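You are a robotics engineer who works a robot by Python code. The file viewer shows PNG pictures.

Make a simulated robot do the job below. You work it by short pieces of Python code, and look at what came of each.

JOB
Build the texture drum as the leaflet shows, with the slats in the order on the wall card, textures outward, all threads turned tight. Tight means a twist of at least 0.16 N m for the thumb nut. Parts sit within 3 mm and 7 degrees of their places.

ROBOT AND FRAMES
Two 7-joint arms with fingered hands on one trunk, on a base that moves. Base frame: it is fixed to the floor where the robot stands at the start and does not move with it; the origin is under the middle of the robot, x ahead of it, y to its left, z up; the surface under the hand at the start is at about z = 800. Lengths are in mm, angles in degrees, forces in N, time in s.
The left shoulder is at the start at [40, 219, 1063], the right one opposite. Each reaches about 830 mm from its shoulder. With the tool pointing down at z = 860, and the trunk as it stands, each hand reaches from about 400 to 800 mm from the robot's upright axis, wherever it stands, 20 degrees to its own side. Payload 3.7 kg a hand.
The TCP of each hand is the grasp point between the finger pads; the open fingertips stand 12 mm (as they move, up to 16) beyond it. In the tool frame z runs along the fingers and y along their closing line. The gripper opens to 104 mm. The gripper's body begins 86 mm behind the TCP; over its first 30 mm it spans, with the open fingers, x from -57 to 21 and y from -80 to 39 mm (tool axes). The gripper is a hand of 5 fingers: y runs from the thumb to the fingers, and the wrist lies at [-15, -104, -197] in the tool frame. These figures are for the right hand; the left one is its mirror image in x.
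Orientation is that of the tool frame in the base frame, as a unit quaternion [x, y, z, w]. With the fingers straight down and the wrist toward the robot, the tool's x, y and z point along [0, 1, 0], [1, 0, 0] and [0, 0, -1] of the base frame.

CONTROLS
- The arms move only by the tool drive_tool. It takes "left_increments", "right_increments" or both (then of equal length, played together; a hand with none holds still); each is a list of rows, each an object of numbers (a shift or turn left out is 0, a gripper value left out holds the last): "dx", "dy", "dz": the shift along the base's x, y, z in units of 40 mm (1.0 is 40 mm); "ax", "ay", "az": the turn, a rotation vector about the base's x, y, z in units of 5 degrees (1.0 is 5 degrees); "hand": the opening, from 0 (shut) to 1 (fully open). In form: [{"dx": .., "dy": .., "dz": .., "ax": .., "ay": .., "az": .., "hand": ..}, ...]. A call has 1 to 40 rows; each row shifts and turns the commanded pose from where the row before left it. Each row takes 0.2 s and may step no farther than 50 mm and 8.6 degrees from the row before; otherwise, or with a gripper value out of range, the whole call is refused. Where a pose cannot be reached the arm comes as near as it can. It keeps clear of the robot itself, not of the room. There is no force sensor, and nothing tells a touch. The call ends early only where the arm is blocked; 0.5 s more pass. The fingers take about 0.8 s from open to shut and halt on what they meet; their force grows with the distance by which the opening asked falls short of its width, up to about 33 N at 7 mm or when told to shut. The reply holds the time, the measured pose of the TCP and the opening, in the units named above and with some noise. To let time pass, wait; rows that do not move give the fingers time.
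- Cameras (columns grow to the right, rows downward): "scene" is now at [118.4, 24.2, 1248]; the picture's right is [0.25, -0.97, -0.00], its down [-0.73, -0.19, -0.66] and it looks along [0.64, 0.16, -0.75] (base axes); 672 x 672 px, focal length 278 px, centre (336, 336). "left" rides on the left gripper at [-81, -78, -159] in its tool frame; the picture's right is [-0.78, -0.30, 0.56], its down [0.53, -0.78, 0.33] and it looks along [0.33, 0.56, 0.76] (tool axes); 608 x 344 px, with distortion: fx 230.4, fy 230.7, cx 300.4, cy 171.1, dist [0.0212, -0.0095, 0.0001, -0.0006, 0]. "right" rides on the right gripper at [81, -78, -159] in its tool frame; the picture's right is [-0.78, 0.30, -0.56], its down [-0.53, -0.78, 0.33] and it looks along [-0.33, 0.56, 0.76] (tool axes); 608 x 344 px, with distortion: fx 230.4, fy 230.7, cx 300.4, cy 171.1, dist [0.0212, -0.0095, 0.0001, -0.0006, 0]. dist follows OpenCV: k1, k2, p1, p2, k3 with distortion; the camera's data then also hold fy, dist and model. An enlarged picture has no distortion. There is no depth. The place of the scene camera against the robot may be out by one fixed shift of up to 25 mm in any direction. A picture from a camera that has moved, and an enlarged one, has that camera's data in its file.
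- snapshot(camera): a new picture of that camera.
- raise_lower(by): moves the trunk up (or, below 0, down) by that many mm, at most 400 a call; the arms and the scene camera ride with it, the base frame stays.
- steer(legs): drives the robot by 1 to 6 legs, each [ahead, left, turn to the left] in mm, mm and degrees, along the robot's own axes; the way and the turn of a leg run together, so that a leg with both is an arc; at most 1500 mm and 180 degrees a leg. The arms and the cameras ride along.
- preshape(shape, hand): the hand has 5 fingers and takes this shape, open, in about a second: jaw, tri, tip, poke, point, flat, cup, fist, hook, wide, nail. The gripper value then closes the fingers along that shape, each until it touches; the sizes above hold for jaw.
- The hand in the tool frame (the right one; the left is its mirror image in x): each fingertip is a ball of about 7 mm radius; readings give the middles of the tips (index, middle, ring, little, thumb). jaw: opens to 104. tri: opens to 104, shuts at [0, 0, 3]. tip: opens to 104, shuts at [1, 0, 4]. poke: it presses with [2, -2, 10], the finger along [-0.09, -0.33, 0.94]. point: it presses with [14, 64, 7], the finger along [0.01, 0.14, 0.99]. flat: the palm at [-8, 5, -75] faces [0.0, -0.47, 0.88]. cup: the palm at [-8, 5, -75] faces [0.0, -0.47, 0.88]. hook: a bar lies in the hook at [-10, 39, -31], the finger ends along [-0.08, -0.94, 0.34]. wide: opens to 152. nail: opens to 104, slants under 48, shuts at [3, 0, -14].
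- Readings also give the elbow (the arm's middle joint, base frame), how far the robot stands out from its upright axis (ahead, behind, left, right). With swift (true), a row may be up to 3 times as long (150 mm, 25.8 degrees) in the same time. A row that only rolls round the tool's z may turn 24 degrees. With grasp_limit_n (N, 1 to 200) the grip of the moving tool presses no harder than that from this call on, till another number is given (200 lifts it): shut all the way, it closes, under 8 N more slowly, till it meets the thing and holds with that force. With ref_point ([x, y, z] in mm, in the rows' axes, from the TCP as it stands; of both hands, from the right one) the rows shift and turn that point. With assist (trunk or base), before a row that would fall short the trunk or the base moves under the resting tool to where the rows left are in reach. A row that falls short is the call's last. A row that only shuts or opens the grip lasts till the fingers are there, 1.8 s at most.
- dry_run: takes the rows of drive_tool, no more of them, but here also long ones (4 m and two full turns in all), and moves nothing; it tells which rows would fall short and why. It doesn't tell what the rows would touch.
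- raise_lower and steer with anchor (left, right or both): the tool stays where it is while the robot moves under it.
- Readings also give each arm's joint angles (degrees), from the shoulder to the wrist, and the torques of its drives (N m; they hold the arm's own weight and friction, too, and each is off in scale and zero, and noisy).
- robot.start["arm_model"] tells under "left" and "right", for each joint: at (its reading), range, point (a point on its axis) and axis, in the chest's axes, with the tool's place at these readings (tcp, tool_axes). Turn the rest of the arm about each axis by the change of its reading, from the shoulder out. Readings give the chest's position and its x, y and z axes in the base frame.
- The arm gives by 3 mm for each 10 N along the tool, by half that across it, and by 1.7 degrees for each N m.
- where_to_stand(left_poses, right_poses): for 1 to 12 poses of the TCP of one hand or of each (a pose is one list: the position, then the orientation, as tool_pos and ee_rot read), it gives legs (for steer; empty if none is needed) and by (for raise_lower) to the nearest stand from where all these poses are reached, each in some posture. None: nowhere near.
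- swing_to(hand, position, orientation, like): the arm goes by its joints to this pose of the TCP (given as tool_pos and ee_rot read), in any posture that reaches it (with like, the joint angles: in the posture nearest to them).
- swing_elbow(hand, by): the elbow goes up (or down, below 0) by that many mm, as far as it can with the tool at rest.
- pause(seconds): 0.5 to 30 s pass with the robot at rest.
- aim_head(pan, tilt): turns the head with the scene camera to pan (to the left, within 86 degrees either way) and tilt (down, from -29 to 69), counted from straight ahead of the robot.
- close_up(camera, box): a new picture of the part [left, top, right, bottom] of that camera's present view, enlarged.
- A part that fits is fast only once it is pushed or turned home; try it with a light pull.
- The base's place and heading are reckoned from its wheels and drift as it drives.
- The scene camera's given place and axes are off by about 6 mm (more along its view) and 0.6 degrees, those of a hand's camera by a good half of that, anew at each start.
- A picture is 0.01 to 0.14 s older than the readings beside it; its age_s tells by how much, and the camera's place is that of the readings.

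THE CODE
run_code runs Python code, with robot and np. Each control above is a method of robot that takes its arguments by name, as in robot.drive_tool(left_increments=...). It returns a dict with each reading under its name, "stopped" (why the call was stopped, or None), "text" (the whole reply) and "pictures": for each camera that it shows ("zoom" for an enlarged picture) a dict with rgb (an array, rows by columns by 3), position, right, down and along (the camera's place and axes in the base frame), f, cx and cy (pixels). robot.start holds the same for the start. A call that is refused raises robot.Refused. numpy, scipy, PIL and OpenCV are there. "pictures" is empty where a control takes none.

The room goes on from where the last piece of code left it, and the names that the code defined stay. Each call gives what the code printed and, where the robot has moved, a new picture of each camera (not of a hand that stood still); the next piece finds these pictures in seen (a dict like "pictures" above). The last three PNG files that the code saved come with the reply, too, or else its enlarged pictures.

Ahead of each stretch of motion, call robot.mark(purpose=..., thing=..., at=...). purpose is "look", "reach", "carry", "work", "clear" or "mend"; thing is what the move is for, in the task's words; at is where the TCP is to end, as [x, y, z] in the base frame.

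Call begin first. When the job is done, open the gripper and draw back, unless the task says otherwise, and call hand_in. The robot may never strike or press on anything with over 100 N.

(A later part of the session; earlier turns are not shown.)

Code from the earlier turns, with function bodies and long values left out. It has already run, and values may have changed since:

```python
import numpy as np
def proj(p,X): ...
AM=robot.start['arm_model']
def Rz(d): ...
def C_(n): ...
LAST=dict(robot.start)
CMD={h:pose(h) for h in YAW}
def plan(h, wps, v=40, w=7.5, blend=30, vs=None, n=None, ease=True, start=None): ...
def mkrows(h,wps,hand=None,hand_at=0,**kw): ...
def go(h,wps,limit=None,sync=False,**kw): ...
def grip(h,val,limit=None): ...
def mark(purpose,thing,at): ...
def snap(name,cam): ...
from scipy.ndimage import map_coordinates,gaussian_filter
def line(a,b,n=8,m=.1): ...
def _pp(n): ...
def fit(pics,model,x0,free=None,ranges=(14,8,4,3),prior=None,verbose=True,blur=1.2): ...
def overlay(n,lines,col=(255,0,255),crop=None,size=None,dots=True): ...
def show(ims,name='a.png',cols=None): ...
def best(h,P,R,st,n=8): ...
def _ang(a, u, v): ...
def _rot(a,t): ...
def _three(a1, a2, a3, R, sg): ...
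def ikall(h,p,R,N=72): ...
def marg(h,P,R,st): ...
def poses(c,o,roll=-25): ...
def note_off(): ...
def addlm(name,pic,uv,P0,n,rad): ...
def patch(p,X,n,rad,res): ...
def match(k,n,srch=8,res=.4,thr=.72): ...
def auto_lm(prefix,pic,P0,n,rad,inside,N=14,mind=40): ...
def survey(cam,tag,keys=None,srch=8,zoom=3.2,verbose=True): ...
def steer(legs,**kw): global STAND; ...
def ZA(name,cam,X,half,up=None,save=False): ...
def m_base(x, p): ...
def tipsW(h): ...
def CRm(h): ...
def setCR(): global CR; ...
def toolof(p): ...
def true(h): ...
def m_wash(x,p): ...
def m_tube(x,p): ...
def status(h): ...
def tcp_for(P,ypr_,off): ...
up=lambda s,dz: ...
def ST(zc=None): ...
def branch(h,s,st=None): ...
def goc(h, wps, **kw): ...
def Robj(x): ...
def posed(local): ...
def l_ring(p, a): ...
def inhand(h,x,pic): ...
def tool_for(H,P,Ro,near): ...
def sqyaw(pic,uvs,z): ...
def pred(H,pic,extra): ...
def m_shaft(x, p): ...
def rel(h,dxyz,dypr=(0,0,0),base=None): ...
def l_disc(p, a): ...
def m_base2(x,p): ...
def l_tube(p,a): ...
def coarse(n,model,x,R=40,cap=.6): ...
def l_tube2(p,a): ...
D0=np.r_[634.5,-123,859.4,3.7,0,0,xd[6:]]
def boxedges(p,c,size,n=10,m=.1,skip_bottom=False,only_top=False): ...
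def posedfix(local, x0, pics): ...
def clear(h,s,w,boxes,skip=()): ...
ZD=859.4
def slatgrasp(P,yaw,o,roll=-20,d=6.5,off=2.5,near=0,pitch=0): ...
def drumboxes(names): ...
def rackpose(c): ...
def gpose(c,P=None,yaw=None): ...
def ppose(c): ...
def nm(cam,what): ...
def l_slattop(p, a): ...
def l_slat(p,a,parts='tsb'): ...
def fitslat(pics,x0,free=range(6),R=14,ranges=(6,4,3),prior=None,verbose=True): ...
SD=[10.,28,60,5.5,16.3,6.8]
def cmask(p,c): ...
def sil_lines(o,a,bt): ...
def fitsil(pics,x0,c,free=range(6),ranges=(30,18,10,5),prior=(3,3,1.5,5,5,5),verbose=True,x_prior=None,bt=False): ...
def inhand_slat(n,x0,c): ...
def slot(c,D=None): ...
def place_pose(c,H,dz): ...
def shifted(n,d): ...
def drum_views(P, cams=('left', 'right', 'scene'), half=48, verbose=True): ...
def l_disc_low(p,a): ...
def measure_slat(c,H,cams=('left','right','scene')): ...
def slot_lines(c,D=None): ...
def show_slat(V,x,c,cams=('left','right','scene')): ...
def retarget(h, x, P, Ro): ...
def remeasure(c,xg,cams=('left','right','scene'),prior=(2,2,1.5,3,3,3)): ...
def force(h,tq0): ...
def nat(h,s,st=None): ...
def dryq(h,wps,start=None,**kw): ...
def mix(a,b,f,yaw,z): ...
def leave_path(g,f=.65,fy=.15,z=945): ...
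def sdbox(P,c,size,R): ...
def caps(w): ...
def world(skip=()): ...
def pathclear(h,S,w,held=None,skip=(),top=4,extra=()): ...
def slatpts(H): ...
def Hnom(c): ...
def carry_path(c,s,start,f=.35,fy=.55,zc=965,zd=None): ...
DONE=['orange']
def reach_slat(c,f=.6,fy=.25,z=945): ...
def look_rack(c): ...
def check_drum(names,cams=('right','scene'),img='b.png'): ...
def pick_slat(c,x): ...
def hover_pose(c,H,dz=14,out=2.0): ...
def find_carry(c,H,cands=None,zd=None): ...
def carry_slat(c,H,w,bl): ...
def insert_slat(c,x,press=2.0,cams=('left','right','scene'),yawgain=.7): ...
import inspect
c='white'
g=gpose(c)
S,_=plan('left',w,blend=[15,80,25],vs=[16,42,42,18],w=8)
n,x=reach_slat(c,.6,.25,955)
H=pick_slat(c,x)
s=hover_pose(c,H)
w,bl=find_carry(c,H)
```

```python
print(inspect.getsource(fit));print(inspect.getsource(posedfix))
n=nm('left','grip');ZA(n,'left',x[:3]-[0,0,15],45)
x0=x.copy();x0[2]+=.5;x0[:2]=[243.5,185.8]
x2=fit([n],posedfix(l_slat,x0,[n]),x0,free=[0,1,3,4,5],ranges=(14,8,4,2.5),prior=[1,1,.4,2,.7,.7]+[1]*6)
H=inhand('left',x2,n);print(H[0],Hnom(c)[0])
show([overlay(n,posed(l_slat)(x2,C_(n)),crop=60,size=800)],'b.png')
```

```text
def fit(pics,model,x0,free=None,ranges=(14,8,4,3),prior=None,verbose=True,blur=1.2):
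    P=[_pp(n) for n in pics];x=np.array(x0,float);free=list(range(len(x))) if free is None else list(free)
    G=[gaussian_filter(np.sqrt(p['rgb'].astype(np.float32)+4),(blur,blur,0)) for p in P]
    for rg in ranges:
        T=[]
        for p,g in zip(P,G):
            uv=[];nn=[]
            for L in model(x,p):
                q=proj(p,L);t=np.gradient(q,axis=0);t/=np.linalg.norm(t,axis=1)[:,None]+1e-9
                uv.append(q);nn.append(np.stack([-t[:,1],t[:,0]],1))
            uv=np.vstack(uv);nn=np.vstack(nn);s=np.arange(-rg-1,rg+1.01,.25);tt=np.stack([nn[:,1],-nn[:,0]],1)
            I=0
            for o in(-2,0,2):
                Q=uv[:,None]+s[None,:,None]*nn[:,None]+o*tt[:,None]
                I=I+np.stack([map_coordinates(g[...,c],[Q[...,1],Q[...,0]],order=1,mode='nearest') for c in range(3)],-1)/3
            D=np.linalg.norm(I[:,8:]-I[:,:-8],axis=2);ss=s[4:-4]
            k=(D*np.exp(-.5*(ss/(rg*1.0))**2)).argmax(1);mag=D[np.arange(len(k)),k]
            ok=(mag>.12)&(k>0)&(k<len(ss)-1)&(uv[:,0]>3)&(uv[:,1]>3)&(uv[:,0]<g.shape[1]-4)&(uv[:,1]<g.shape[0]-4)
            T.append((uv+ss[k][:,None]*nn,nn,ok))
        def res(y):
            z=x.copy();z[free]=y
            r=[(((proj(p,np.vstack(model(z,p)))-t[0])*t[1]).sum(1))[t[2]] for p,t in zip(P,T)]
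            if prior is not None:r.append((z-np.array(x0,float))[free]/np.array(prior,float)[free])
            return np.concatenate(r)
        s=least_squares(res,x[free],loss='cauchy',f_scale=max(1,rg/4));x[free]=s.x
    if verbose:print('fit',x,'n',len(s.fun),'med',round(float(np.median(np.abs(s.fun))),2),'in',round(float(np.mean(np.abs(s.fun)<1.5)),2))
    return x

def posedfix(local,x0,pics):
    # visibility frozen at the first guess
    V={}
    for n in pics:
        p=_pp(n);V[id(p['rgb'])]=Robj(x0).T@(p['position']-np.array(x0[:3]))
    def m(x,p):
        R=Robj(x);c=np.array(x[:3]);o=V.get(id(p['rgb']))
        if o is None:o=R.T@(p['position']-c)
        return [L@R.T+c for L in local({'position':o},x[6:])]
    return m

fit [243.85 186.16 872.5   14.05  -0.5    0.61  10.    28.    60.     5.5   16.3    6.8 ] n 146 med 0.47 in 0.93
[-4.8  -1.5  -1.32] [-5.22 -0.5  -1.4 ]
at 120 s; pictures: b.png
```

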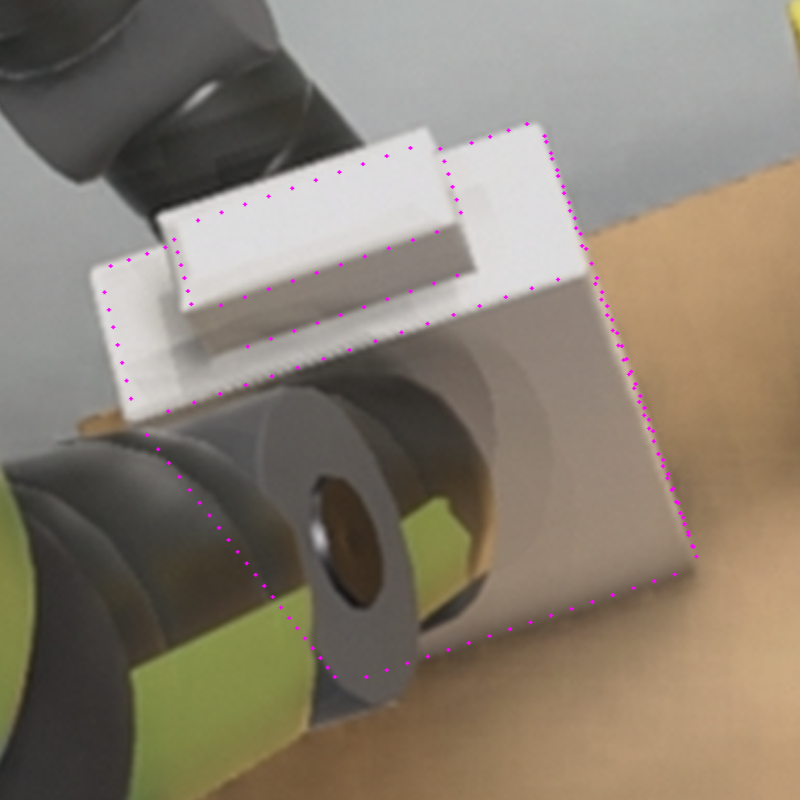

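```python
def pol(r,a,z): return np.r_[D0[:2]+(Rz(D0[3]+a)@[r,0,0])[:2],z]
def carry_round(c,H,via,f=.35,fy=.55,zc=965,zd=18):
    s=hover_pose(c,H);a=CMD['left'].copy();a[2]=zc-8
    V=[np.r_[pol(r,an,z),s[3]+dy,s[4:]] for r,an,z,dy in via]
    m=mix(a,V[0],f,a[3]+fy*(V[0][3]-a[3]),zc)
    w=[up(CMD['left'],14),a,m]+V+[up(s,zd),s];bl=[3,50,80]+[40]*len(V)+[8]
    ok,t,_=dryq('left',w+[up(s,-17)],blend=bl+[1]);S,_=plan('left',w,blend=bl,w=8)
    cl=pathclear('left',S,8,slatpts(H),skip=('table',),top=5);print(f,fy,len(S),t,cl)
    return w,bl,ok,cl[0][0]
print(hover_pose(c,H))
for f,fy in[(.35,.6),(.5,.75),(.3,.4)]:
  for via in([(100,42,962,0),(78,5,955,0)],[(115,40,962,0),(85,3,955,0)]):
    carry_round(c,H,via,f,fy)
```

```text
[ 680.34 -114.99  930.33    7.85   -0.61  -22.4 ]
0.35 0.6 28 left hand would fall short: row 27 (row 27: joint 2, 7 at its end (1 is at the shoulder); short by 39.0 mm and 1.0 degrees; another posture of the arm reaches the last pose; with assist the  [(3.3, 'thread', 5, 27.0), (4.5, 'purple', 99, 27.0), (5.4, 'shaft', 4, 27.0), (6.9, 'disc', 99, 27.0), (10.6, 'purpleT', 99, 27.0)]
0.35 0.6 28 left hand would fall short: row 26, 27 (row 26: joint 2, 7 at its end (1 is at the shoulder); short by 10.0 mm and 1.0 degrees; another posture of the arm reaches the last pose; with assist  [(3.3, 'thread', 5, 27.0), (4.5, 'purple', 99, 27.0), (5.4, 'shaft', 4, 27.0), (6.9, 'disc', 99, 27.0), (10.6, 'purpleT', 99, 27.0)]
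0.5 0.75 29 left hand would fall short: row 27 (row 27: joint 2, 7 at its end (1 is at the shoulder); short by 38.0 mm and 0.0 degrees; another posture of the arm reaches the last pose; with assist the  [(3.3, 'thread', 5, 28.0), (4.5, 'purple', 99, 28.0), (5.4, 'shaft', 4, 28.0), (6.9, 'disc', 99, 28.0), (10.6, 'purpleT', 99, 28.0)]
0.5 0.75 29 left hand would fall short: row 27, 28 (row 27: joint 2, 7 at its end (1 is at the shoulder); short by 11.0 mm and 1.0 degrees; another posture of the arm reaches the last pose; with assist  [(3.3, 'thread', 5, 28.0), (4.5, 'purple', 99, 28.0), (5.4, 'shaft', 4, 28.0), (6.9, 'disc', 99, 28.0), (10.6, 'purpleT', 99, 28.0)]
0.3 0.4 28 left hand would fall short: row 27 (row 27: joint 2, 7 at its end (1 is at the shoulder); short by 38.0 mm and 0.0 degrees; another posture of the arm reaches the last pose; with assist the  [(3.3, 'thread', 5, 27.0), (4.5, 'purple', 99, 27.0), (5.4, 'shaft', 4, 27.0), (6.9, 'disc', 99, 27.0), (10.6, 'purpleT', 99, 27.0)]
0.3 0.4 28 left hand would fall short: row 26, 27 (row 26: joint 2, 7 at its end (1 is at the shoulder); short by 10.0 mm and 1.0 degrees; another posture of the arm reaches the last pose; with assist  [(3.3, 'thread', 5, 27.0), (4.5, 'purple', 99, 27.0), (5.4, 'shaft', 4, 27.0), (6.9, 'disc', 99, 27.0), (10.6, 'purpleT', 99, 27.0)]
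at 120 s; pictures: scene
```

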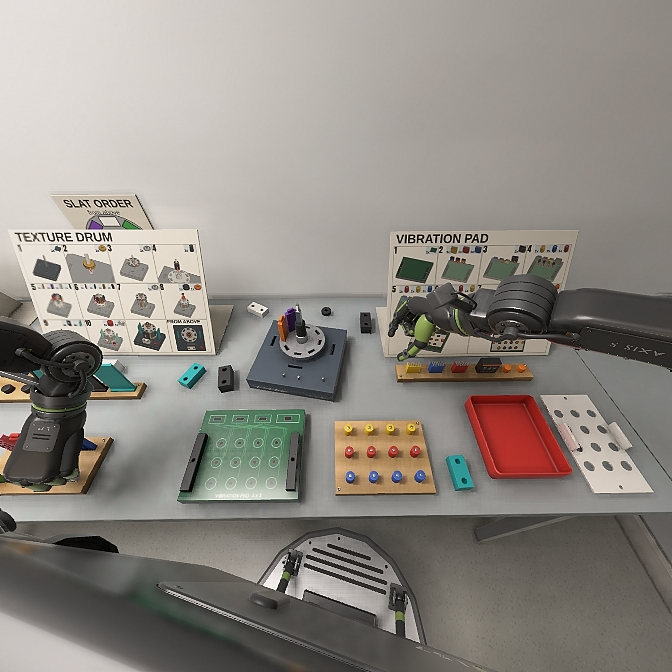

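```python
print(AM['left']['range'])
w,bl,ok,_=carry_round(c,H,[(100,42,962,0),(78,5,955,0)],.35,.6)
S,rows=mkrows('left',w,blend=bl)
print(robot.dry_run(left_increments=rows)['text'])
for s in S[::2]:print(np.round(s),branch('left',s))
```

```text
[[-66.0, 170.0], [-23.0, 147.0], [-147.0, 147.0], [2.0, 144.0], [-164.0, 164.0], [-115.0, 115.0], [-172.0, 172.0]]
0.35 0.6 28 left hand would fall short: row 27 (row 27: joint 2, 7 at its end (1 is at the shoulder); short by 39.0 mm and 1.0 degrees; another posture of the arm reaches the last pose; with assist the  [(3.3, 'thread', 5, 27.0), (4.5, 'purple', 99, 27.0), (5.4, 'shaft', 4, 27.0), (6.9, 'disc', 99, 27.0), (10.6, 'purpleT', 99, 27.0)]
left hand would fall short: row 26 (row 26: joint 2, 7 at its end (1 is at the shoulder); short by 19.0 mm and 1.0 degrees; another posture of the arm reaches the last pose; with assist the robot looks for a place from which the rows are in reach)
left fingertips at the last pose, as now bent (base frame): [[690.0, -115.0, 929.0], [676.0, -88.0, 976.0], [670.0, -70.0, 977.0], [668.0, -57.0, 979.0], [671.0, -117.0, 929.0]]
[ 243.  181.  869. -163.   -0.  -22.] d 363 m 29 [-16 104 -31 115 -86  83  45] | m 29 [ -16  104  -31  115   94  -83 -135]
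[ 243.  181.  928. -163.   -0.  -22.] d 341 m 24 [ -1 112 -39 120 -80  86  42] | m 24 [  -1  112  -39  120  100  -86 -138]
[ 264.  171.  958. -149.   -0.  -22.] d 367 m 28 [ -7 116 -31 114 -65  87  46] | m 28 [  -7  116  -31  114  115  -87 -134]
[ 288.  159.  959. -135.   -0.  -22.] d 401 m 28 [-17 119 -24 106 -52  85  50] | m 28 [ -17  119  -24  106  128  -85 -130]
[ 311.  147.  960. -120.   -0.  -22.] d 428 m 29 [105   6 117  99  40  83 -18] | m 28 [ -19  115  -19   99  135  -87 -120]
[ 335.  135.  962. -105.   -0.  -22.] d 447 m 30 [-24 117 -18  94 -33  83  65] | m 25 [ -15  107  -15   94  136  -90 -106]
[358. 123. 963. -90.  -0. -22.] d 457 m 33 [-21 113 -17  91 -30  82  77] | m 25 [-12 103 -15  91 139 -88 -94]
[381. 112. 964. -75.  -0. -22.] d 458 m 38 [-15 109 -19  90 -28  77  89] | m 27 [ 10  96 -30  90 137 -85 -79]
[416.  94. 965. -60.  -0. -22.] d 454 m 44 [ -7 103 -19  92 -31  71 106] | m 32 [  93   93 -105   92  132  -80  -62]
[472.  66. 964. -45.  -0. -22.] d 448 m 46 [-20 101  -2  93 -33  59 123] | m 40 [ -3  84  -2  93 124 -72 -42]
[537.  33. 964. -30.  -0. -22.] d 444 m 30 [-36 116   3  94 -13  39 124] | m 50 [ 23  76 -23  94 110 -65 -20]
[603.   0. 963. -15.  -1. -22.] d 444 m 21 [-45 125   9  95  -3  23 133] | m 49 [ 31  64 -23  95  88 -65   4]
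[668. -32. 962.  -0.  -1. -22.] d 453 m 25 [  89   66 -101   92  -90   37 -147] | m 52 [ 43  56 -34  92  70 -62  27]
[708. -94. 957.   8.  -1. -22.] d 458 m 52 [  84   55  -95   91 -110   41 -120] | m 53 [ 53  48 -48  91  57 -61  48]
[ 680. -115.  930.    8.   -1.  -22.] d 432 m 44 [  82   56  -97   98 -120   40 -109] | m 46 [ 38  41 -31  98  46 -68  45]
at 120 s; pictures: scene
```

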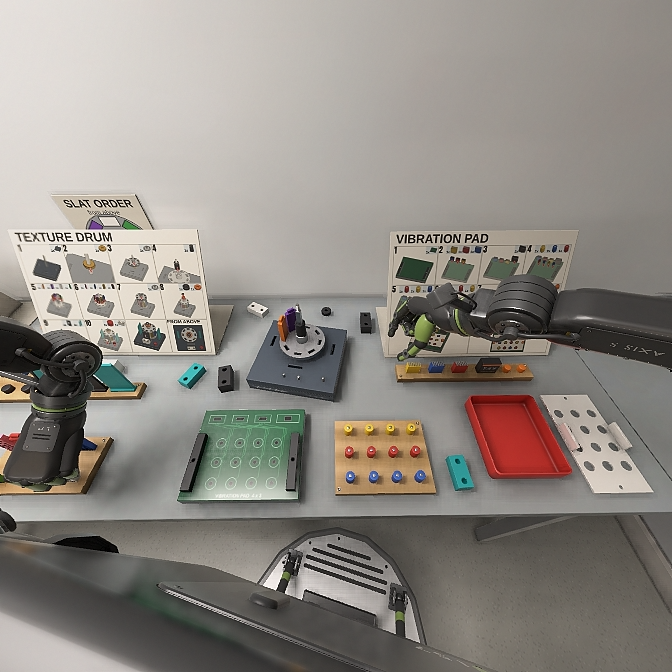

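```python
import io,contextlib
def quiet(f,*a,**k):
    with contextlib.redirect_stdout(io.StringIO()):return f(*a,**k)
for via in([(100,42,962,0),(78,5,955,0)],[(100,42,962,12),(78,5,955,5)],[(100,42,962,25),(78,5,955,10)]):
  print(via)
  for f in(.1,.2,.35,.5,.7):
    print(f,[(fy,quiet(carry_round,c,H,via,f,fy)[2]) for fy in(.5,.7,.85,1.0)])
```

```text
[(100, 42, 962, 0), (78, 5, 955, 0)]
0.1 [(0.5, False), (0.7, False), (0.85, False), (1.0, False)]
0.2 [(0.5, False), (0.7, False), (0.85, False), (1.0, False)]
0.35 [(0.5, False), (0.7, False), (0.85, False), (1.0, False)]
0.5 [(0.5, False), (0.7, False), (0.85, False), (1.0, False)]
0.7 [(0.5, False), (0.7, False), (0.85, False), (1.0, False)]
[(100, 42, 962, 12), (78, 5, 955, 5)]
0.1 [(0.5, True), (0.7, True), (0.85, True), (1.0, True)]
0.2 [(0.5, True), (0.7, True), (0.85, True), (1.0, True)]
0.35 [(0.5, True), (0.7, True), (0.85, True), (1.0, True)]
0.5 [(0.5, True), (0.7, True), (0.85, True), (1.0, True)]
0.7 [(0.5, True), (0.7, True), (0.85, True), (1.0, True)]
[(100, 42, 962, 25), (78, 5, 955, 10)]
0.1 [(0.5, True), (0.7, True), (0.85, True), (1.0, True)]
0.2 [(0.5, True), (0.7, True), (0.85, True), (1.0, True)]
0.35 [(0.5, True), (0.7, True), (0.85, True), (1.0, True)]
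0.5 [(0.5, True), (0.7, True), (0.85, True), (1.0, True)]
0.7 [(0.5, True), (0.7, True), (0.85, True), (1.0, True)]
at 120 s; pictures: scene
```

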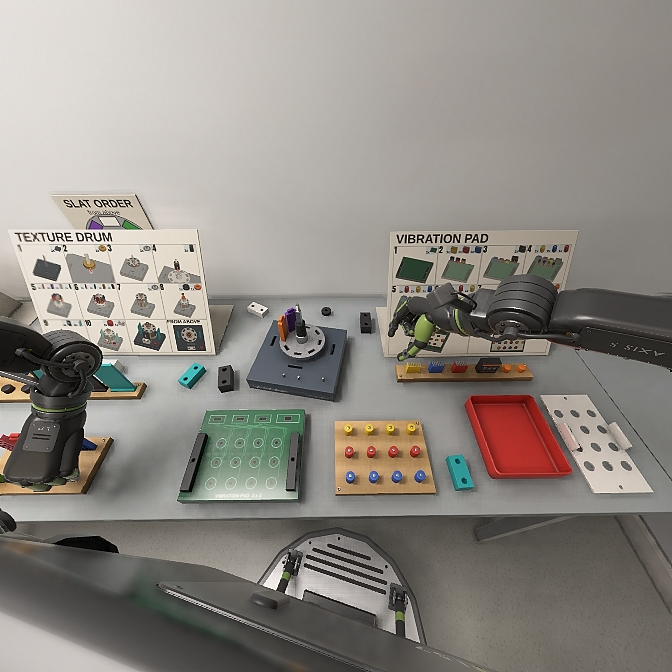

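```python
w,bl,ok,cl=carry_round(c,H,[(105,45,962,20),(78,6,955,8)],.35,.65)
s=place_pose(c,H,0)
for dz in(14,7,0,-2):
    print(dz,pathclear('left',np.array([up(s,dz),up(s,dz)]),8,top=4),pathclear('left',np.array([up(s,dz),up(s,dz)]),17,top=3))
# how was it for purple
sp=np.array([658,-85,914,53.6,1.1,-23]);print(pathclear('left',np.array([sp,sp]),8,top=5,skip=('purple',)))
```

```text
0.35 0.65 31 every row is in reach [(3.3, 'thread', 5, 30.0), (4.5, 'purple', 99, 30.0), (5.4, 'shaft', 4, 30.0), (6.9, 'disc', 99, 30.0), (10.6, 'purpleT', 99, 30.0)]
14 [(3.0, 'thread', 5, 0.0), (3.7, 'shaft', 4, 0.0), (8.8, 'purple', 3, 0.0), (11.4, 'purpleT', 3, 0.0)] [(1.2, 'shaft', 4, 0.0), (2.8, 'thread', 5, 0.0), (8.0, 'spacer', 6, 0.0)]
7 [(2.6, 'thread', 5, 0.0), (3.3, 'shaft', 4, 0.0), (6.8, 'purple', 3, 0.0), (10.1, 'purpleT', 3, 0.0)] [(1.2, 'shaft', 4, 0.0), (2.4, 'thread', 5, 0.0), (6.3, 'spacer', 6, 0.0)]
0 [(2.5, 'shaft', 5, 0.0), (2.6, 'thread', 5, 0.0), (6.4, 'purple', 3, 0.0), (6.6, 'purpleT', 7, 0.0)] [(1.2, 'shaft', 4, 0.0), (2.4, 'thread', 5, 0.0), (3.6, 'spacer', 3, 0.0)]
-2 [(1.9, 'shaft', 5, 0.0), (2.6, 'thread', 5, 0.0), (5.0, 'purpleT', 7, 0.0), (5.3, 'spacer', 4, 0.0)] [(1.2, 'shaft', 4, 0.0), (2.4, 'thread', 5, 0.0), (2.6, 'spacer', 3, 0.0)]
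[(2.2, 'shaft', 5, 0.0), (3.7, 'thread', 5, 0.0), (3.9, 'orangeT', 7, 0.0), (4.5, 'orange', 3, 0.0), (5.2, 'spacer', 3, 0.0)]
at 120 s; pictures: scene
```

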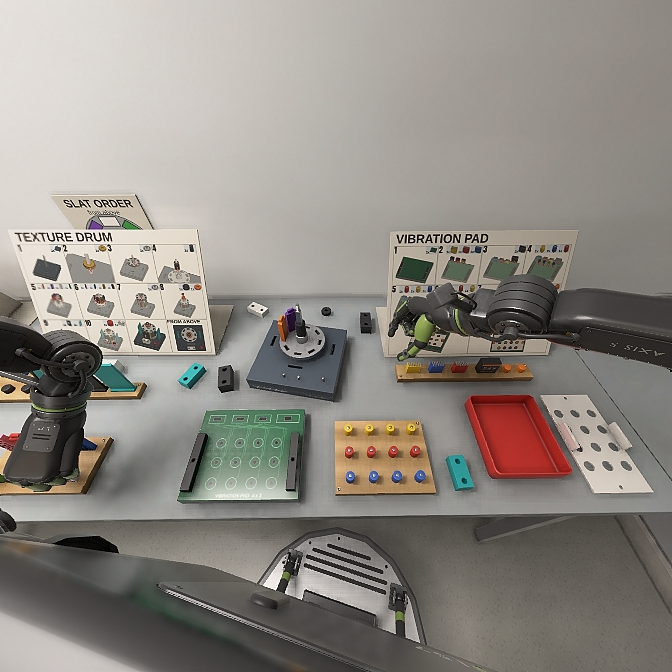

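```python
def remeasure(c,xg,cams=('left','right','scene'),prior=(2,2,1.5,3,3,3)):
    V=drum_views(np.array(xg[:3])-[0,0,35],cams);pics=[V[k] for k in cams]
    if c=='white':x=fit(pics,posedfix(l_slat,xg,pics),xg,free=range(6),ranges=(16,10,6),prior=[1,1,1,2,1,1]+[1]*6)
    else:x=fitsil(pics,xg,c,bt=True,prior=prior)
    x=fit(pics,posedfix(l_slat,x,pics),x,free=range(6),ranges=(4,2.5),prior=[1,1,1,2,1,1]+[1]*6)
    show_slat(V,x,c,cams);P,y=slot(c)
    print('tenon tip - slot',x[:3]+Robj(x)@[0,0,-66.8]-[P[0],P[1],ZD],'top',x[:3]-P,'yaw',round((x[3]-y+180)%360-180,1),'tilt',x[4:6]);return V,x
mark('carry',c+' slat',place_pose(c,H,0))
r=go('left',w,blend=bl,vs=[8,28,42,42,30,20,10],w=8)
n=nm('left','t');snap(n,'left');x0=pred(H,n,SD);print(x0)
V,x=remeasure(c,x0)
```

```text
left true [ 681.62 -114.64  928.99    7.67   -0.63  -22.4 ] err [ 1.28  0.36 -1.35 -0.18 -0.01  0.  ] w 6.0 q [-63. 139.  29.  98.  49. -14. 109.] elb [ 382.   81. 1304.] t 127.7
[ 680.7  -118.73  932.05 -175.21    0.      0.01   10.     28.     60.      5.5    16.3     6.8 ]
left disc [ 0.96 -1.23  0.23] 4.81
right disc [-0.26 -1.05 -0.11] 4.87
scene disc [-1.06 -0.76  1.11] 4.94
fit [ 680.67 -117.51  932.34 -175.48   -1.02    0.07   10.     28.     60.      5.5    16.3     6.8 ] n 400 med 2.02 in 0.39
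fit [ 680.68 -117.43  932.26 -176.27   -1.08   -0.04   10.     28.     60.      5.5    16.3     6.8 ] n 334 med 0.66 in 0.82
tenon tip - slot [3.29 0.58 6.07] top [ 3.24  1.83 12.86] yaw -1.2 tilt [-1.08 -0.04]
at 128 s; pictures: scene, left, a.png
```

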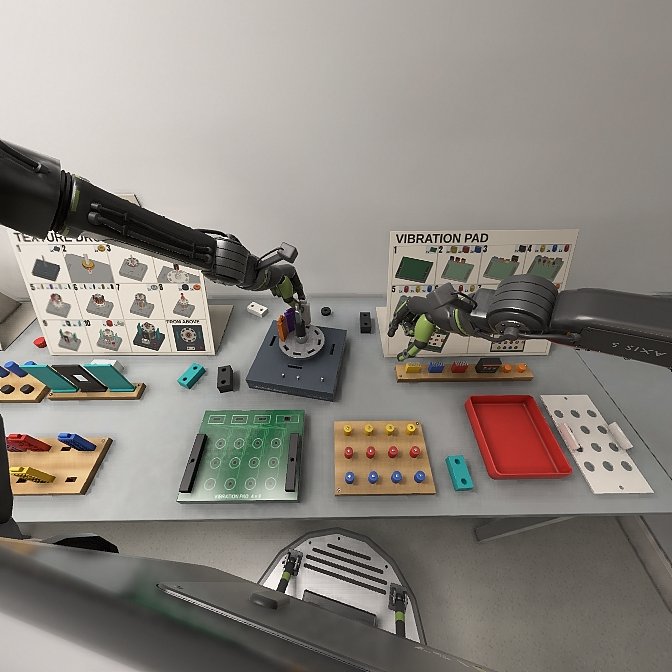

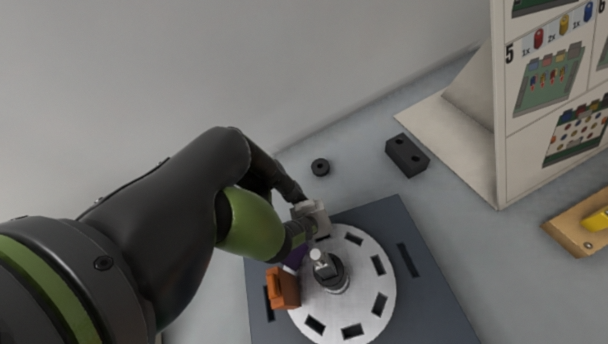

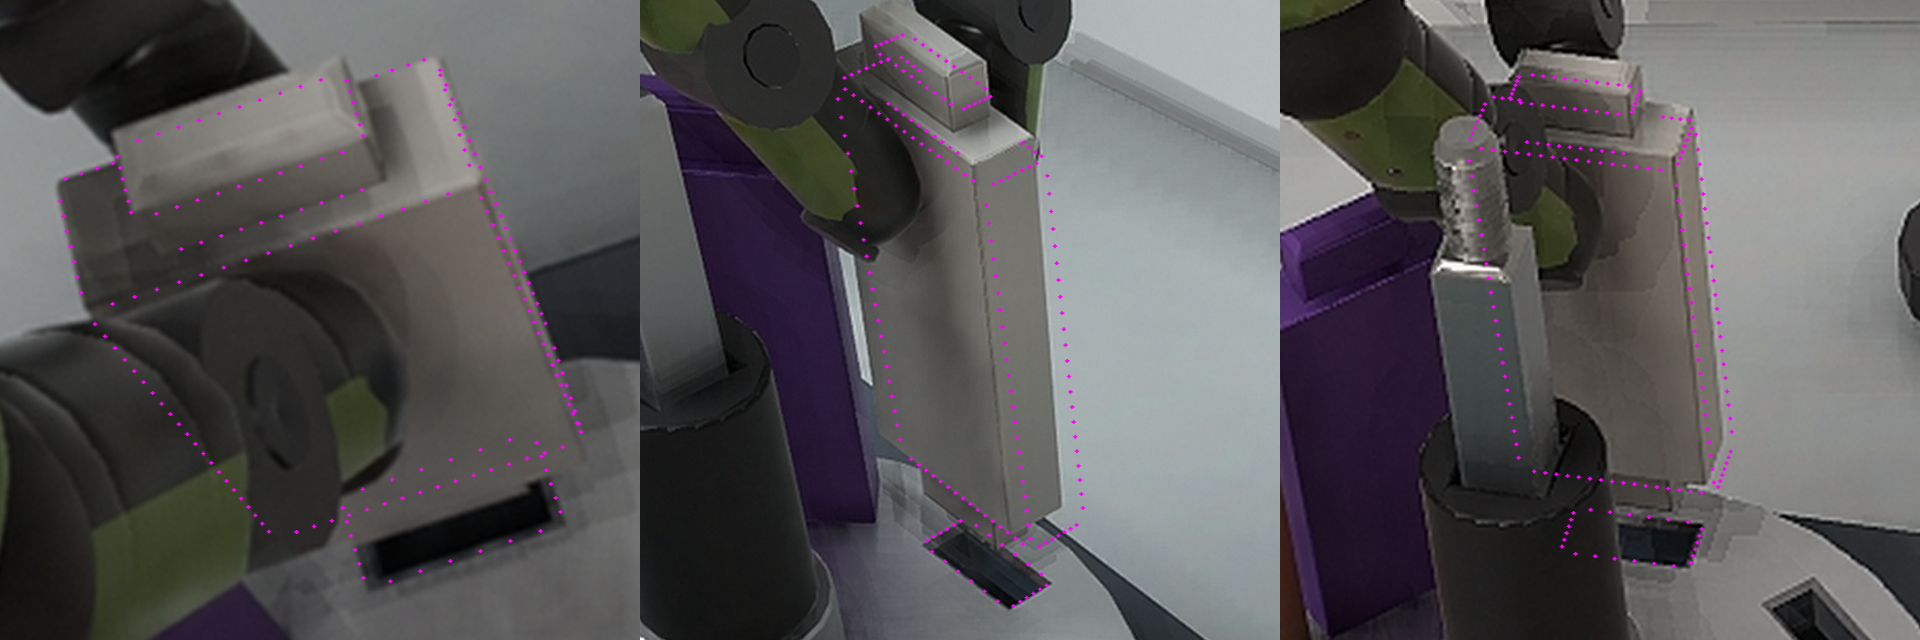

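```python
def edgescore(pics,model,x,blur=1.2):
    t=0
    for n in pics:
        p=_pp(n);k=('g',id(p['rgb']))
        if k not in _GC:_GC[k]=gaussian_filter(np.sqrt(p['rgb'].astype(np.float32)+4),(blur,blur,0))
        g=_GC[k];v=[]
        for L in model(x,p):
            q=proj(p,L);d=np.gradient(q,axis=0);d/=np.linalg.norm(d,axis=1)[:,None]+1e-9;nn=np.c_[-d[:,1],d[:,0]]
            f=lambda Q:np.stack([map_coordinates(g[...,c_],[Q[:,1],Q[:,0]],order=1,mode='nearest') for c_ in range(3)],-1)
            v.append(np.minimum(np.linalg.norm(f(q+1.5*nn)-f(q-1.5*nn),axis=1),1.2))
        t+=np.concatenate(v).mean()
    return t/len(pics)
_GC={}
def multifit(pics,xg,N=25,sd=(2,2,2,1,1,1),seed=0,loc=None):
    rs=np.random.RandomState(seed);out=[];m=posedfix(loc or l_slat,xg,pics)
    for i in range(N):
        x0=np.array(xg,float);x0[:6]+=rs.randn(6)*sd*(i>0)
        x=fit(pics,m,x0,free=range(6),ranges=(10,5,2.5),prior=[1,1,1,2,1,1]+[1]*20,verbose=False) if False else fit(pics,m,x0,free=range(6),ranges=(10,5,2.5),prior=([1,1,1,2,1,1]+[1]*20)[:len(x0)],verbose=False)
        out.append((edgescore(pics,m,x),x))
    out.sort(key=lambda a:-a[0])
    for s_,x in out[:4]:print(round(s_,3),x[:6])
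    return out[0][1]
xg=x.copy();xg[:3]+=[-1.5,1,2.2]
xa=multifit([V['right'],V['scene']],xg,N=14,sd=(1.2,1.2,1,1,1,1))
show_slat(V,xa,c);P,y=slot(c);print('tenon tip - slot',xa[:3]+Robj(xa)@[0,0,-66.8]-[P[0],P[1],ZD],'top',xa[:3]-P)
```

```text
0.855 [ 678.69 -118.16  937.12 -176.4    -0.45    1.11]
0.854 [ 678.8  -118.14  936.98 -176.31   -0.36    1.14]
0.842 [ 678.56 -118.21  937.01 -175.93   -0.31    0.93]
0.808 [ 678.92 -118.05  936.83 -176.52   -0.43    0.98]
tenon tip - slot [-0.04  0.58 10.93] top [ 1.25  1.1  17.72]
at 128 s; pictures: a.png
```

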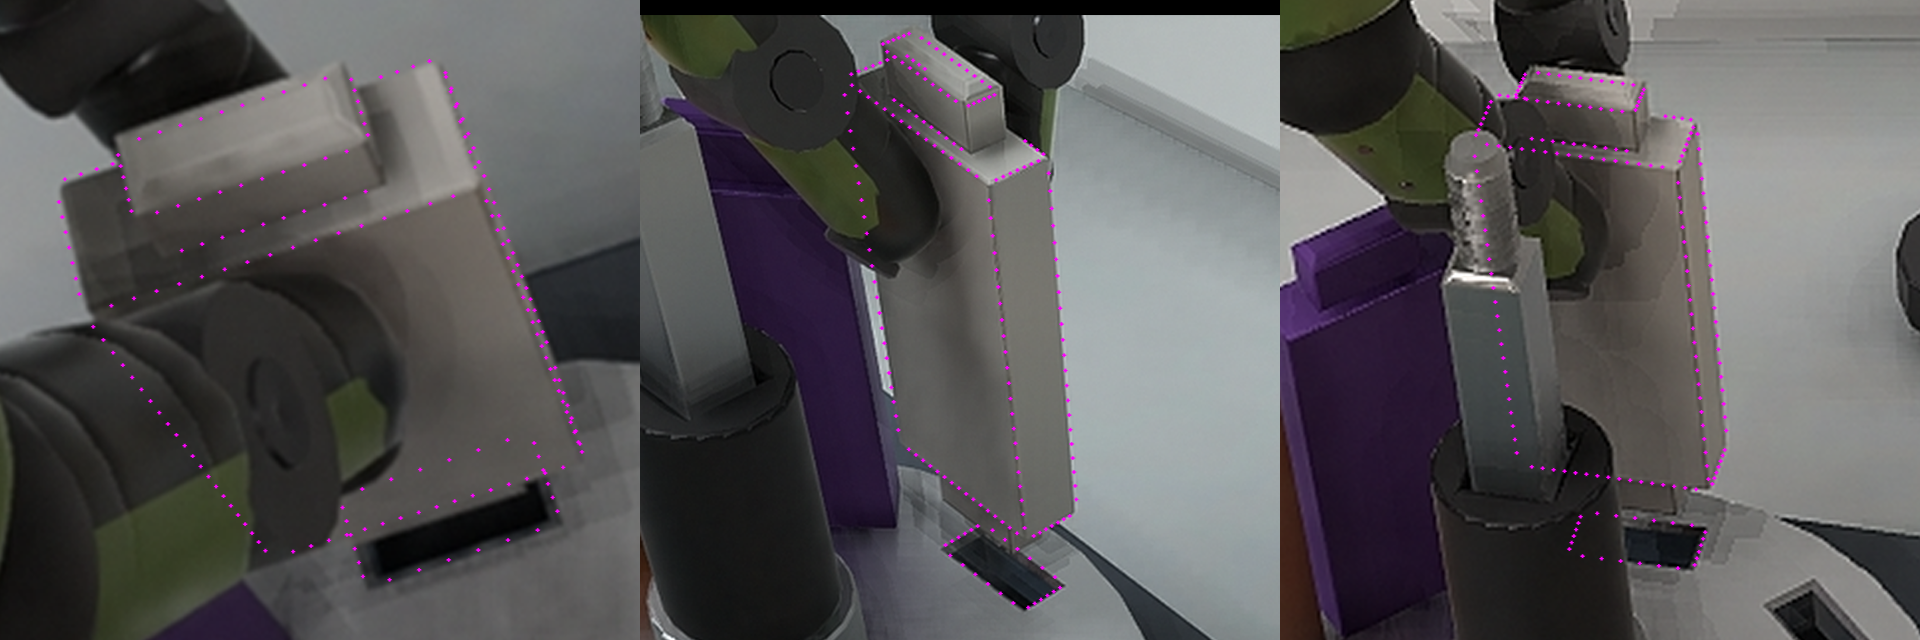

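```python
x=xa.copy();P,y=slot(c);dy=(x[3]-y+180)%360-180;x[3]=y+dy*.7
s=retarget('left',x,P+[0,0,-.5],Rz(y));print(s,CMD['left'])
print(dryq('left',[up(s,9.5),up(s,-2)],v=5)[1])
mark('work',c+' slat',s)
go('left',[up(s,9.5)],v=5,w=4)
V=drum_views(P-[0,0,26]);xg=np.r_[P+[0,0,9],y,0,0,SD]
xa=multifit([V['right'],V['scene'],V['left']],xg,N=10,sd=(1,1,1,.7,.7,.7))
show_slat(V,xa,c);print('tenon tip - slot',xa[:3]+Robj(xa)@[0,0,-66.8]-[P[0],P[1],ZD],'top',xa[:3]-P)
```

```text
[ 679.16 -116.01  912.17    8.81    0.55  -22.11] [ 680.34 -114.99  930.33    7.85   -0.61  -22.4 ]
every row is in reach
left true [ 679.87 -115.27  920.6     8.62    0.71  -22.1 ] err [ 0.7   0.74 -1.08 -0.2   0.17  0.02] w 6.0 q [-67. 137.  34.  99.  44. -19. 111.] elb [ 378.   91. 1284.] t 128.5
left disc [-0.43 -1.05  0.03] 4.82
right disc [-0.26 -1.17  0.08] 4.84
scene disc [-1.29 -0.84  1.27] 5.15
0.798 [ 678.25 -119.11  928.66  184.8    -0.1     0.07]
0.795 [ 678.26 -119.13  928.66  184.86   -0.09    0.09]
0.786 [ 678.27 -118.9   928.6   184.75   -0.32    0.04]
0.785 [ 678.18 -119.12  928.72  184.95   -0.1     0.07]
tenon tip - slot [0.74 0.04 2.46] top [0.82 0.16 9.26]
at 128 s; pictures: scene, left, a.png
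```

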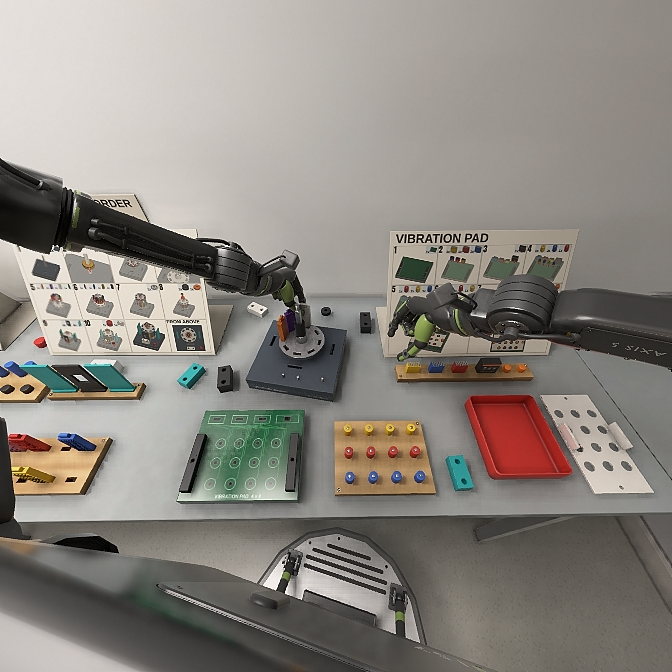

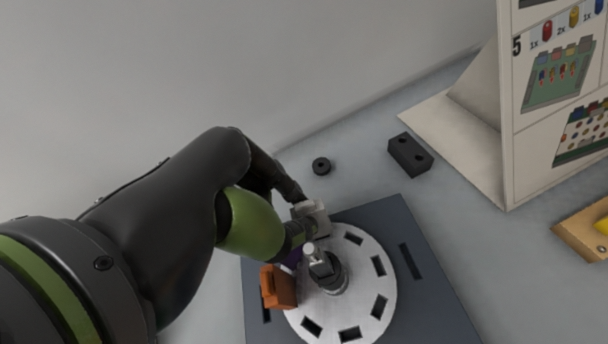

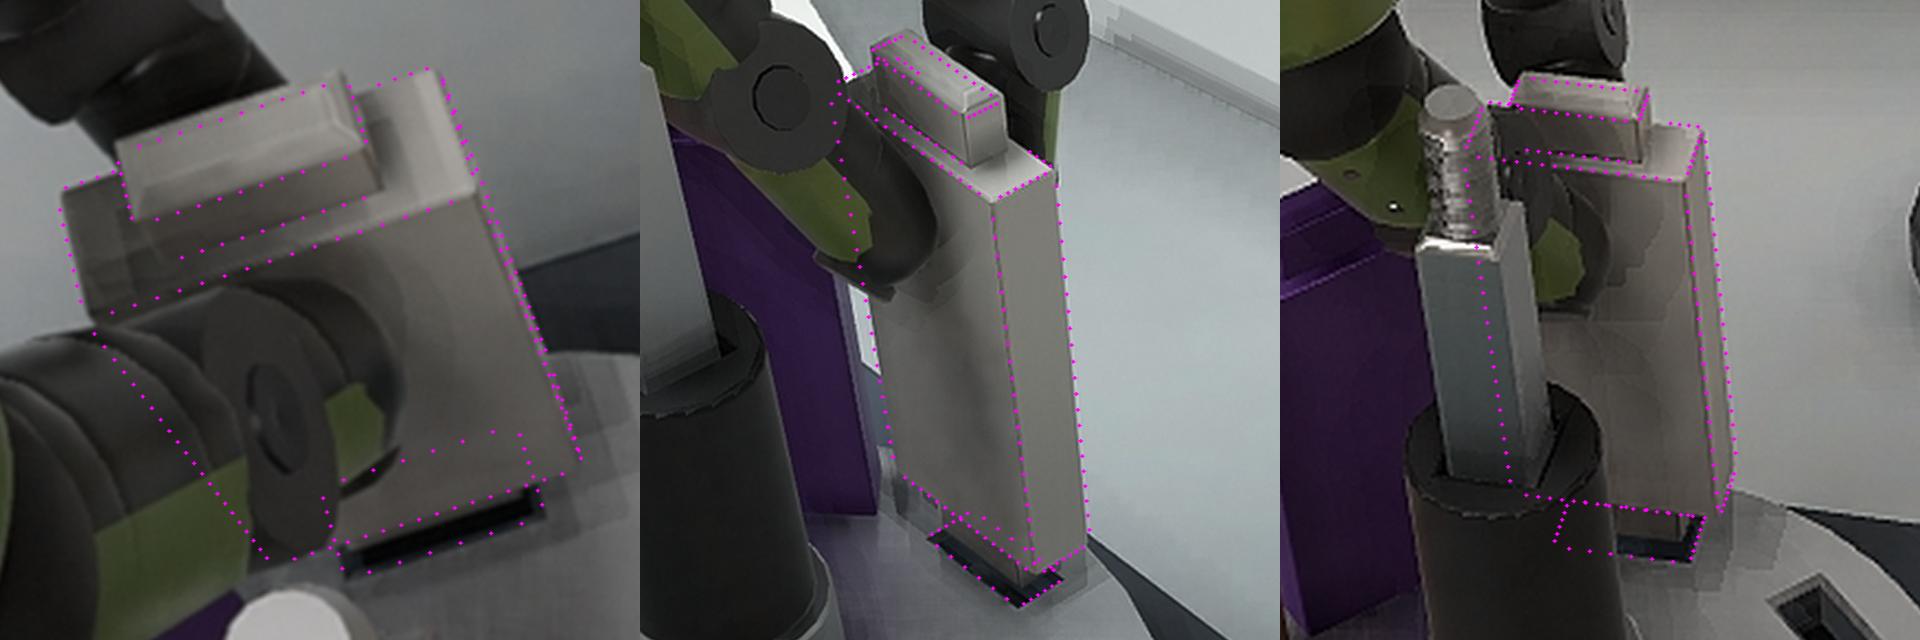

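```python
def measure(c,xg,N=8,cams=('left','right','scene'),sd=(1,1,1.5,.7,.7,.7)):
    V=drum_views(np.array(xg[:3])-[0,0,35],cams,verbose=False);pics=[V[k] for k in cams]
    if c!='white':xg=fitsil(pics,xg,c,bt=True,prior=(2,2,2.5,3,3,3))
    xa=multifit(pics,xg,N=N,sd=sd);show_slat(V,xa,c,cams);P,y=slot(c)
    print('tenon tip - slot',xa[:3]+Robj(xa)@[0,0,-66.8]-[P[0],P[1],ZD],'top',xa[:3]-P,'yaw',round((xa[3]-y+180)%360-180,1),'tilt',xa[4:6]);return V,xa
s=retarget('left',xa,P+[0,0,-.5],Rz(y));tq0=np.array(LAST['left_joint torques'])
go('left',[up(s,8),up(s,-2)],v=4,blend=2,w=4)
print('F',force('left',tq0),LAST['left_fingertips'])
V,x=measure(c,np.r_[P+[0,0,-.5],y,0,0,SD])
```

```text
left true [ 680.53 -116.58  911.78    9.07    0.74  -22.3 ] err [ 2.19 -0.43  1.86  0.09  0.11 -0.28] w 6.0 q [-66. 140.  30.  98.  33. -17. 125.] elb [ 387.   80. 1293.] t 129.5
F [-1.87 -0.68  2.81] [[-2.3, 7.7, 4.0], [8.2, -2.9, -59.1], [24.5, -4.4, -66.7], [37.3, -5.1, -70.6], [-2.4, -12.1, 1.8]]
0.75 [ 678.24 -120.02  919.05  186.35   -0.23    0.79]
0.746 [ 678.3  -120.04  919.    186.43   -0.22    0.79]
0.722 [ 679.1  -119.9   918.69  185.65   -0.25    1.3 ]
0.705 [ 678.42 -119.45  918.83  186.07   -0.68    0.25]
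tenon tip - slot [-0.11 -1.03 -7.14] top [ 0.81 -0.76 -0.35] yaw 1.4 tilt [-0.23  0.79]
at 129 s; pictures: scene, left, a.png
```

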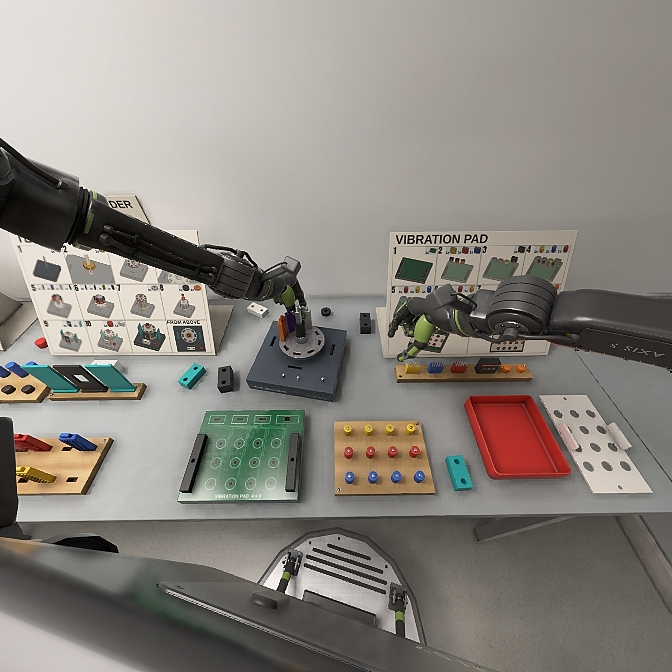

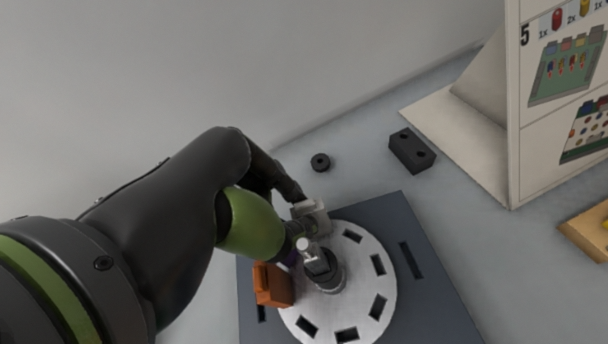

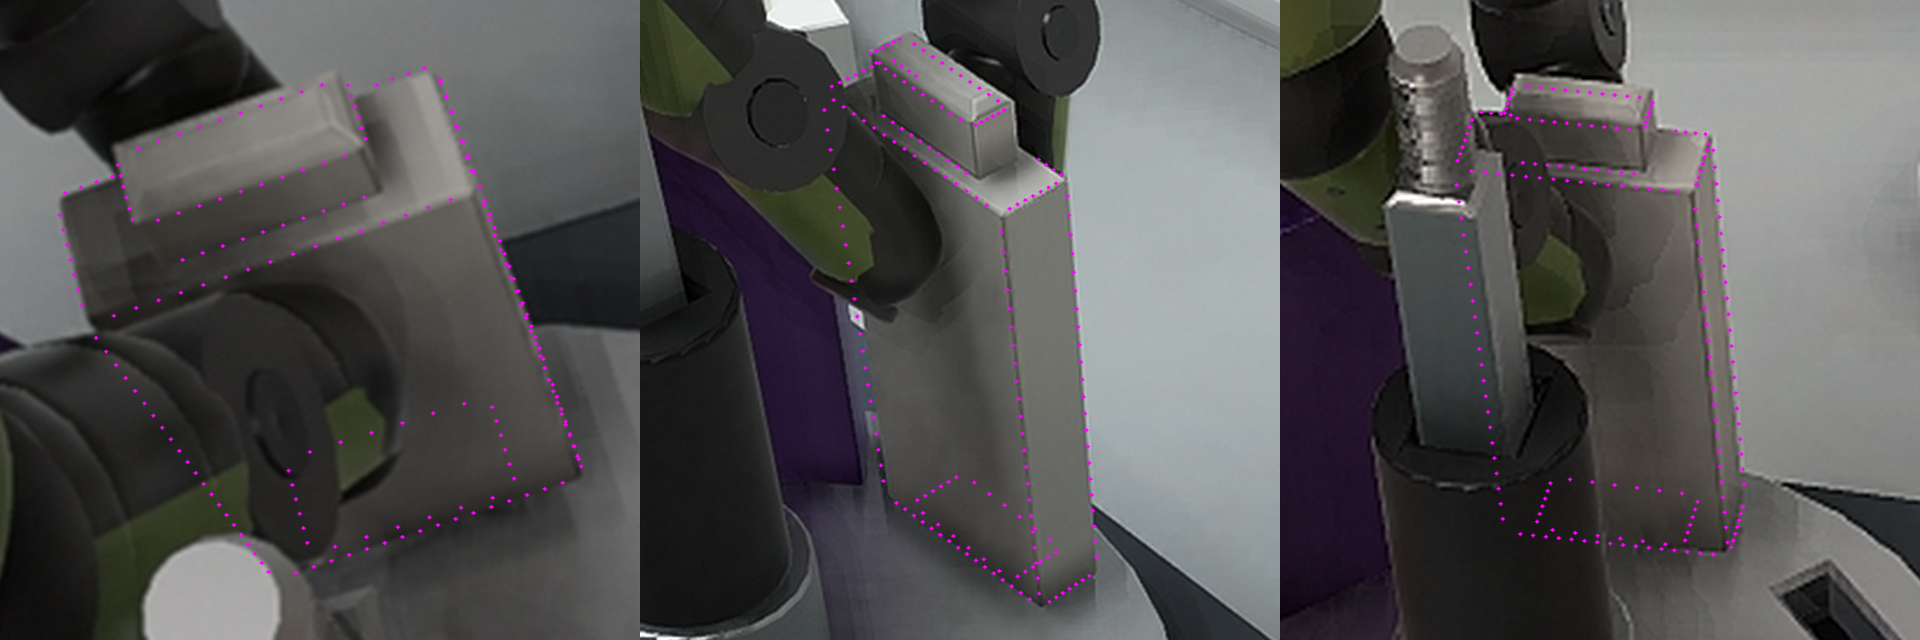

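```python
DONE.append('white')
c='green';g=gpose(c);print(g,ppose(c));print(branch('left',g));print(branch('left',ppose(c)));print(branch('left',ppose('blue')),ppose('blue'))
def try_leave(c,cands=[(.6,.25),(.5,.3),(.5,.5),(.7,.3)],z=955):
    g=gpose(c)
    for f,fy in cands:
        w=leave_path(g,f,fy,z)
        ok,t,S=dryq('left',w+[g],blend=[15,80,25,1]);S,_=plan('left',w,blend=[15,80,25],vs=[16,42,42,18],w=8)
        print(f,fy,len(S),t,pathclear('left',S[1:],18,skip=('table',),top=7))
try_leave(c)
```

```text
[ 209.76  313.66  868.75 -164.6     0.    -22.  ] [ 670.66 -147.74  916.15  -40.02    0.    -22.  ]
d 447 m 39 [-11 108 -48  94 -83  72  18] | m 39 [  72   16  108   94 -111  -58  104]
d 519 m 27 [  92   43 -118   71  -36   40  145] | m 58 [ 66  44 -70  71 105 -57 -19]
d 584 m 34 [  86   25 -111   42  -32   81  107] | m 31 [ 80  26 -95  42 133 -84 -69] [ 642.58 -166.06  916.15  -85.02    0.    -22.  ]
0.6 0.25 32 every row is in reach [(1.9, 'shaft', 4, 0.0), (2.7, 'white', 3, 0.0), (4.2, 'thread', 5, 0.0), (4.6, 'whiteT', 3, 0.0), (5.3, 'orangeT', 3, 2.6), (5.5, 'spacer', 6, 0.3), (6.3, 'purpleT', 0, 2.3)]
0.5 0.3 29 every row is in reach [(1.9, 'shaft', 4, 0.0), (2.7, 'white', 3, 0.0), (4.3, 'thread', 5, 0.0), (4.6, 'whiteT', 3, 0.0), (5.4, 'orangeT', 6, 2.6), (5.6, 'spacer', 6, 0.0), (6.4, 'purpleT', 0, 2.3)]
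0.5 0.5 28 every row is in reach [(1.9, 'shaft', 4, 0.0), (2.7, 'white', 3, 0.0), (4.2, 'thread', 5, 0.0), (4.6, 'whiteT', 3, 0.0), (5.0, 'orangeT', 6, 2.9), (5.6, 'spacer', 6, 0.0), (6.3, 'purpleT', 0, 2.6)]
0.7 0.3 32 every row is in reach [(1.9, 'shaft', 4, 0.0), (2.7, 'white', 3, 0.0), (4.2, 'thread', 5, 0.0), (4.6, 'whiteT', 3, 0.0), (5.0, 'orangeT', 6, 2.6), (5.6, 'spacer', 6, 0.0), (6.2, 'purpleT', 0, 2.3)]
at 129 s; pictures: scene
```

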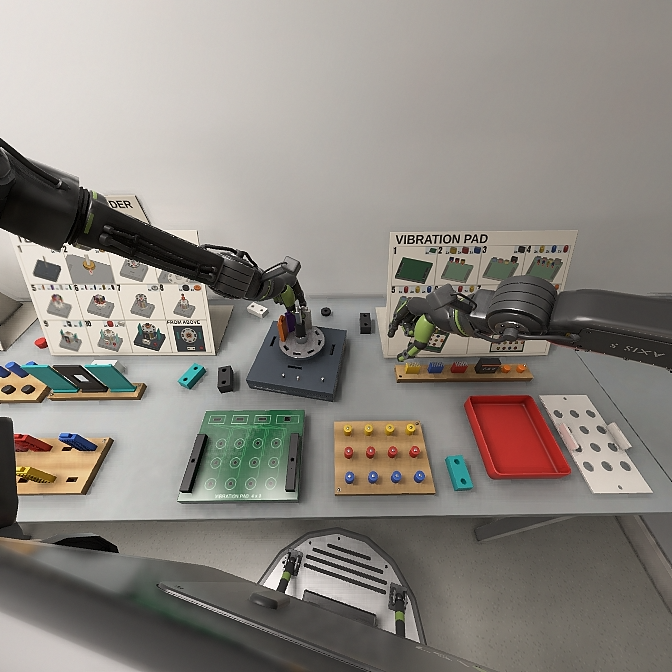

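```python
def leave_path(g,f=.65,fy=.15,z=960,h0=44,side=12):
    cur=CMD['left'];l=Rz(cur[3])@[0,1,0]
    a=cur+np.r_[l*side+[0,0,h0],0,0,0];a[4:]=g[4:]
    return [a,mix(a,g,f,cur[3]+fy*(g[3]-cur[3]),z),up(g,55),up(g,22)]
try_leave(c,[(.5,.4)],962)
mark('clear','white slat',leave_path(g)[0]);grip('left',0.16)
n,x=reach_slat(c,.5,.4,962)
check_drum(DONE)
```

```text
0.5 0.4 29 every row is in reach [(1.8, 'shaft', 4, 0.0), (2.7, 'white', 3, 0.0), (4.0, 'thread', 5, 0.0), (4.5, 'whiteT', 3, 0.0), (5.6, 'spacer', 6, 0.0), (7.4, 'purple', 3, 0.0), (7.7, 'r_greenT', 3, 27.0)]
left true [ 678.44 -116.26  909.84    9.12    0.61  -22.16] err [ 0.1  -0.11 -0.09  0.13 -0.02 -0.15] w 18.0 q [-67. 140.  30.  98.  33. -17. 125.] elb [ 385.   80. 1290.] t 130.8
[[-1.4, 14.8, 4.1], [8.1, -5.2, -52.0], [25.4, -7.0, -59.6], [35.8, -6.4, -64.3], [-1.3, -16.2, 3.2]]
left true [ 211.74  314.31  889.1  -164.76    0.16  -22.24] err [ 1.98  0.65 -1.65 -0.16  0.16 -0.24] w 24.5 q [-28. 120. -44.  96. -69.  61.  14.] elb [ 233.  167. 1331.] t 136.9
sil [206.73 317.93 872.    15.16   0.     0.  ] n [6] med 0.14 dil [1.58]
fit [206.82 317.9  872.    13.5    0.     0.    10.    28.    60.     5.5   16.3    6.8 ] n 54 med 0.98 in 0.7
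vs map [-2.27 -0.05  0.  ]
right disc [ 0.19  0.05 -0.45] 4.4
scene disc [-0.91 -0.85  0.78] 4.43
orange top off [ 0.07 -0.08  0.06] yaw 0.0
purple top off [-0.84 -0.82  0.51] yaw -0.8
white top off [-0.18 -0.21 -0.12] yaw 1.8
at 137 s; pictures: scene, left, a.png, b.png
```

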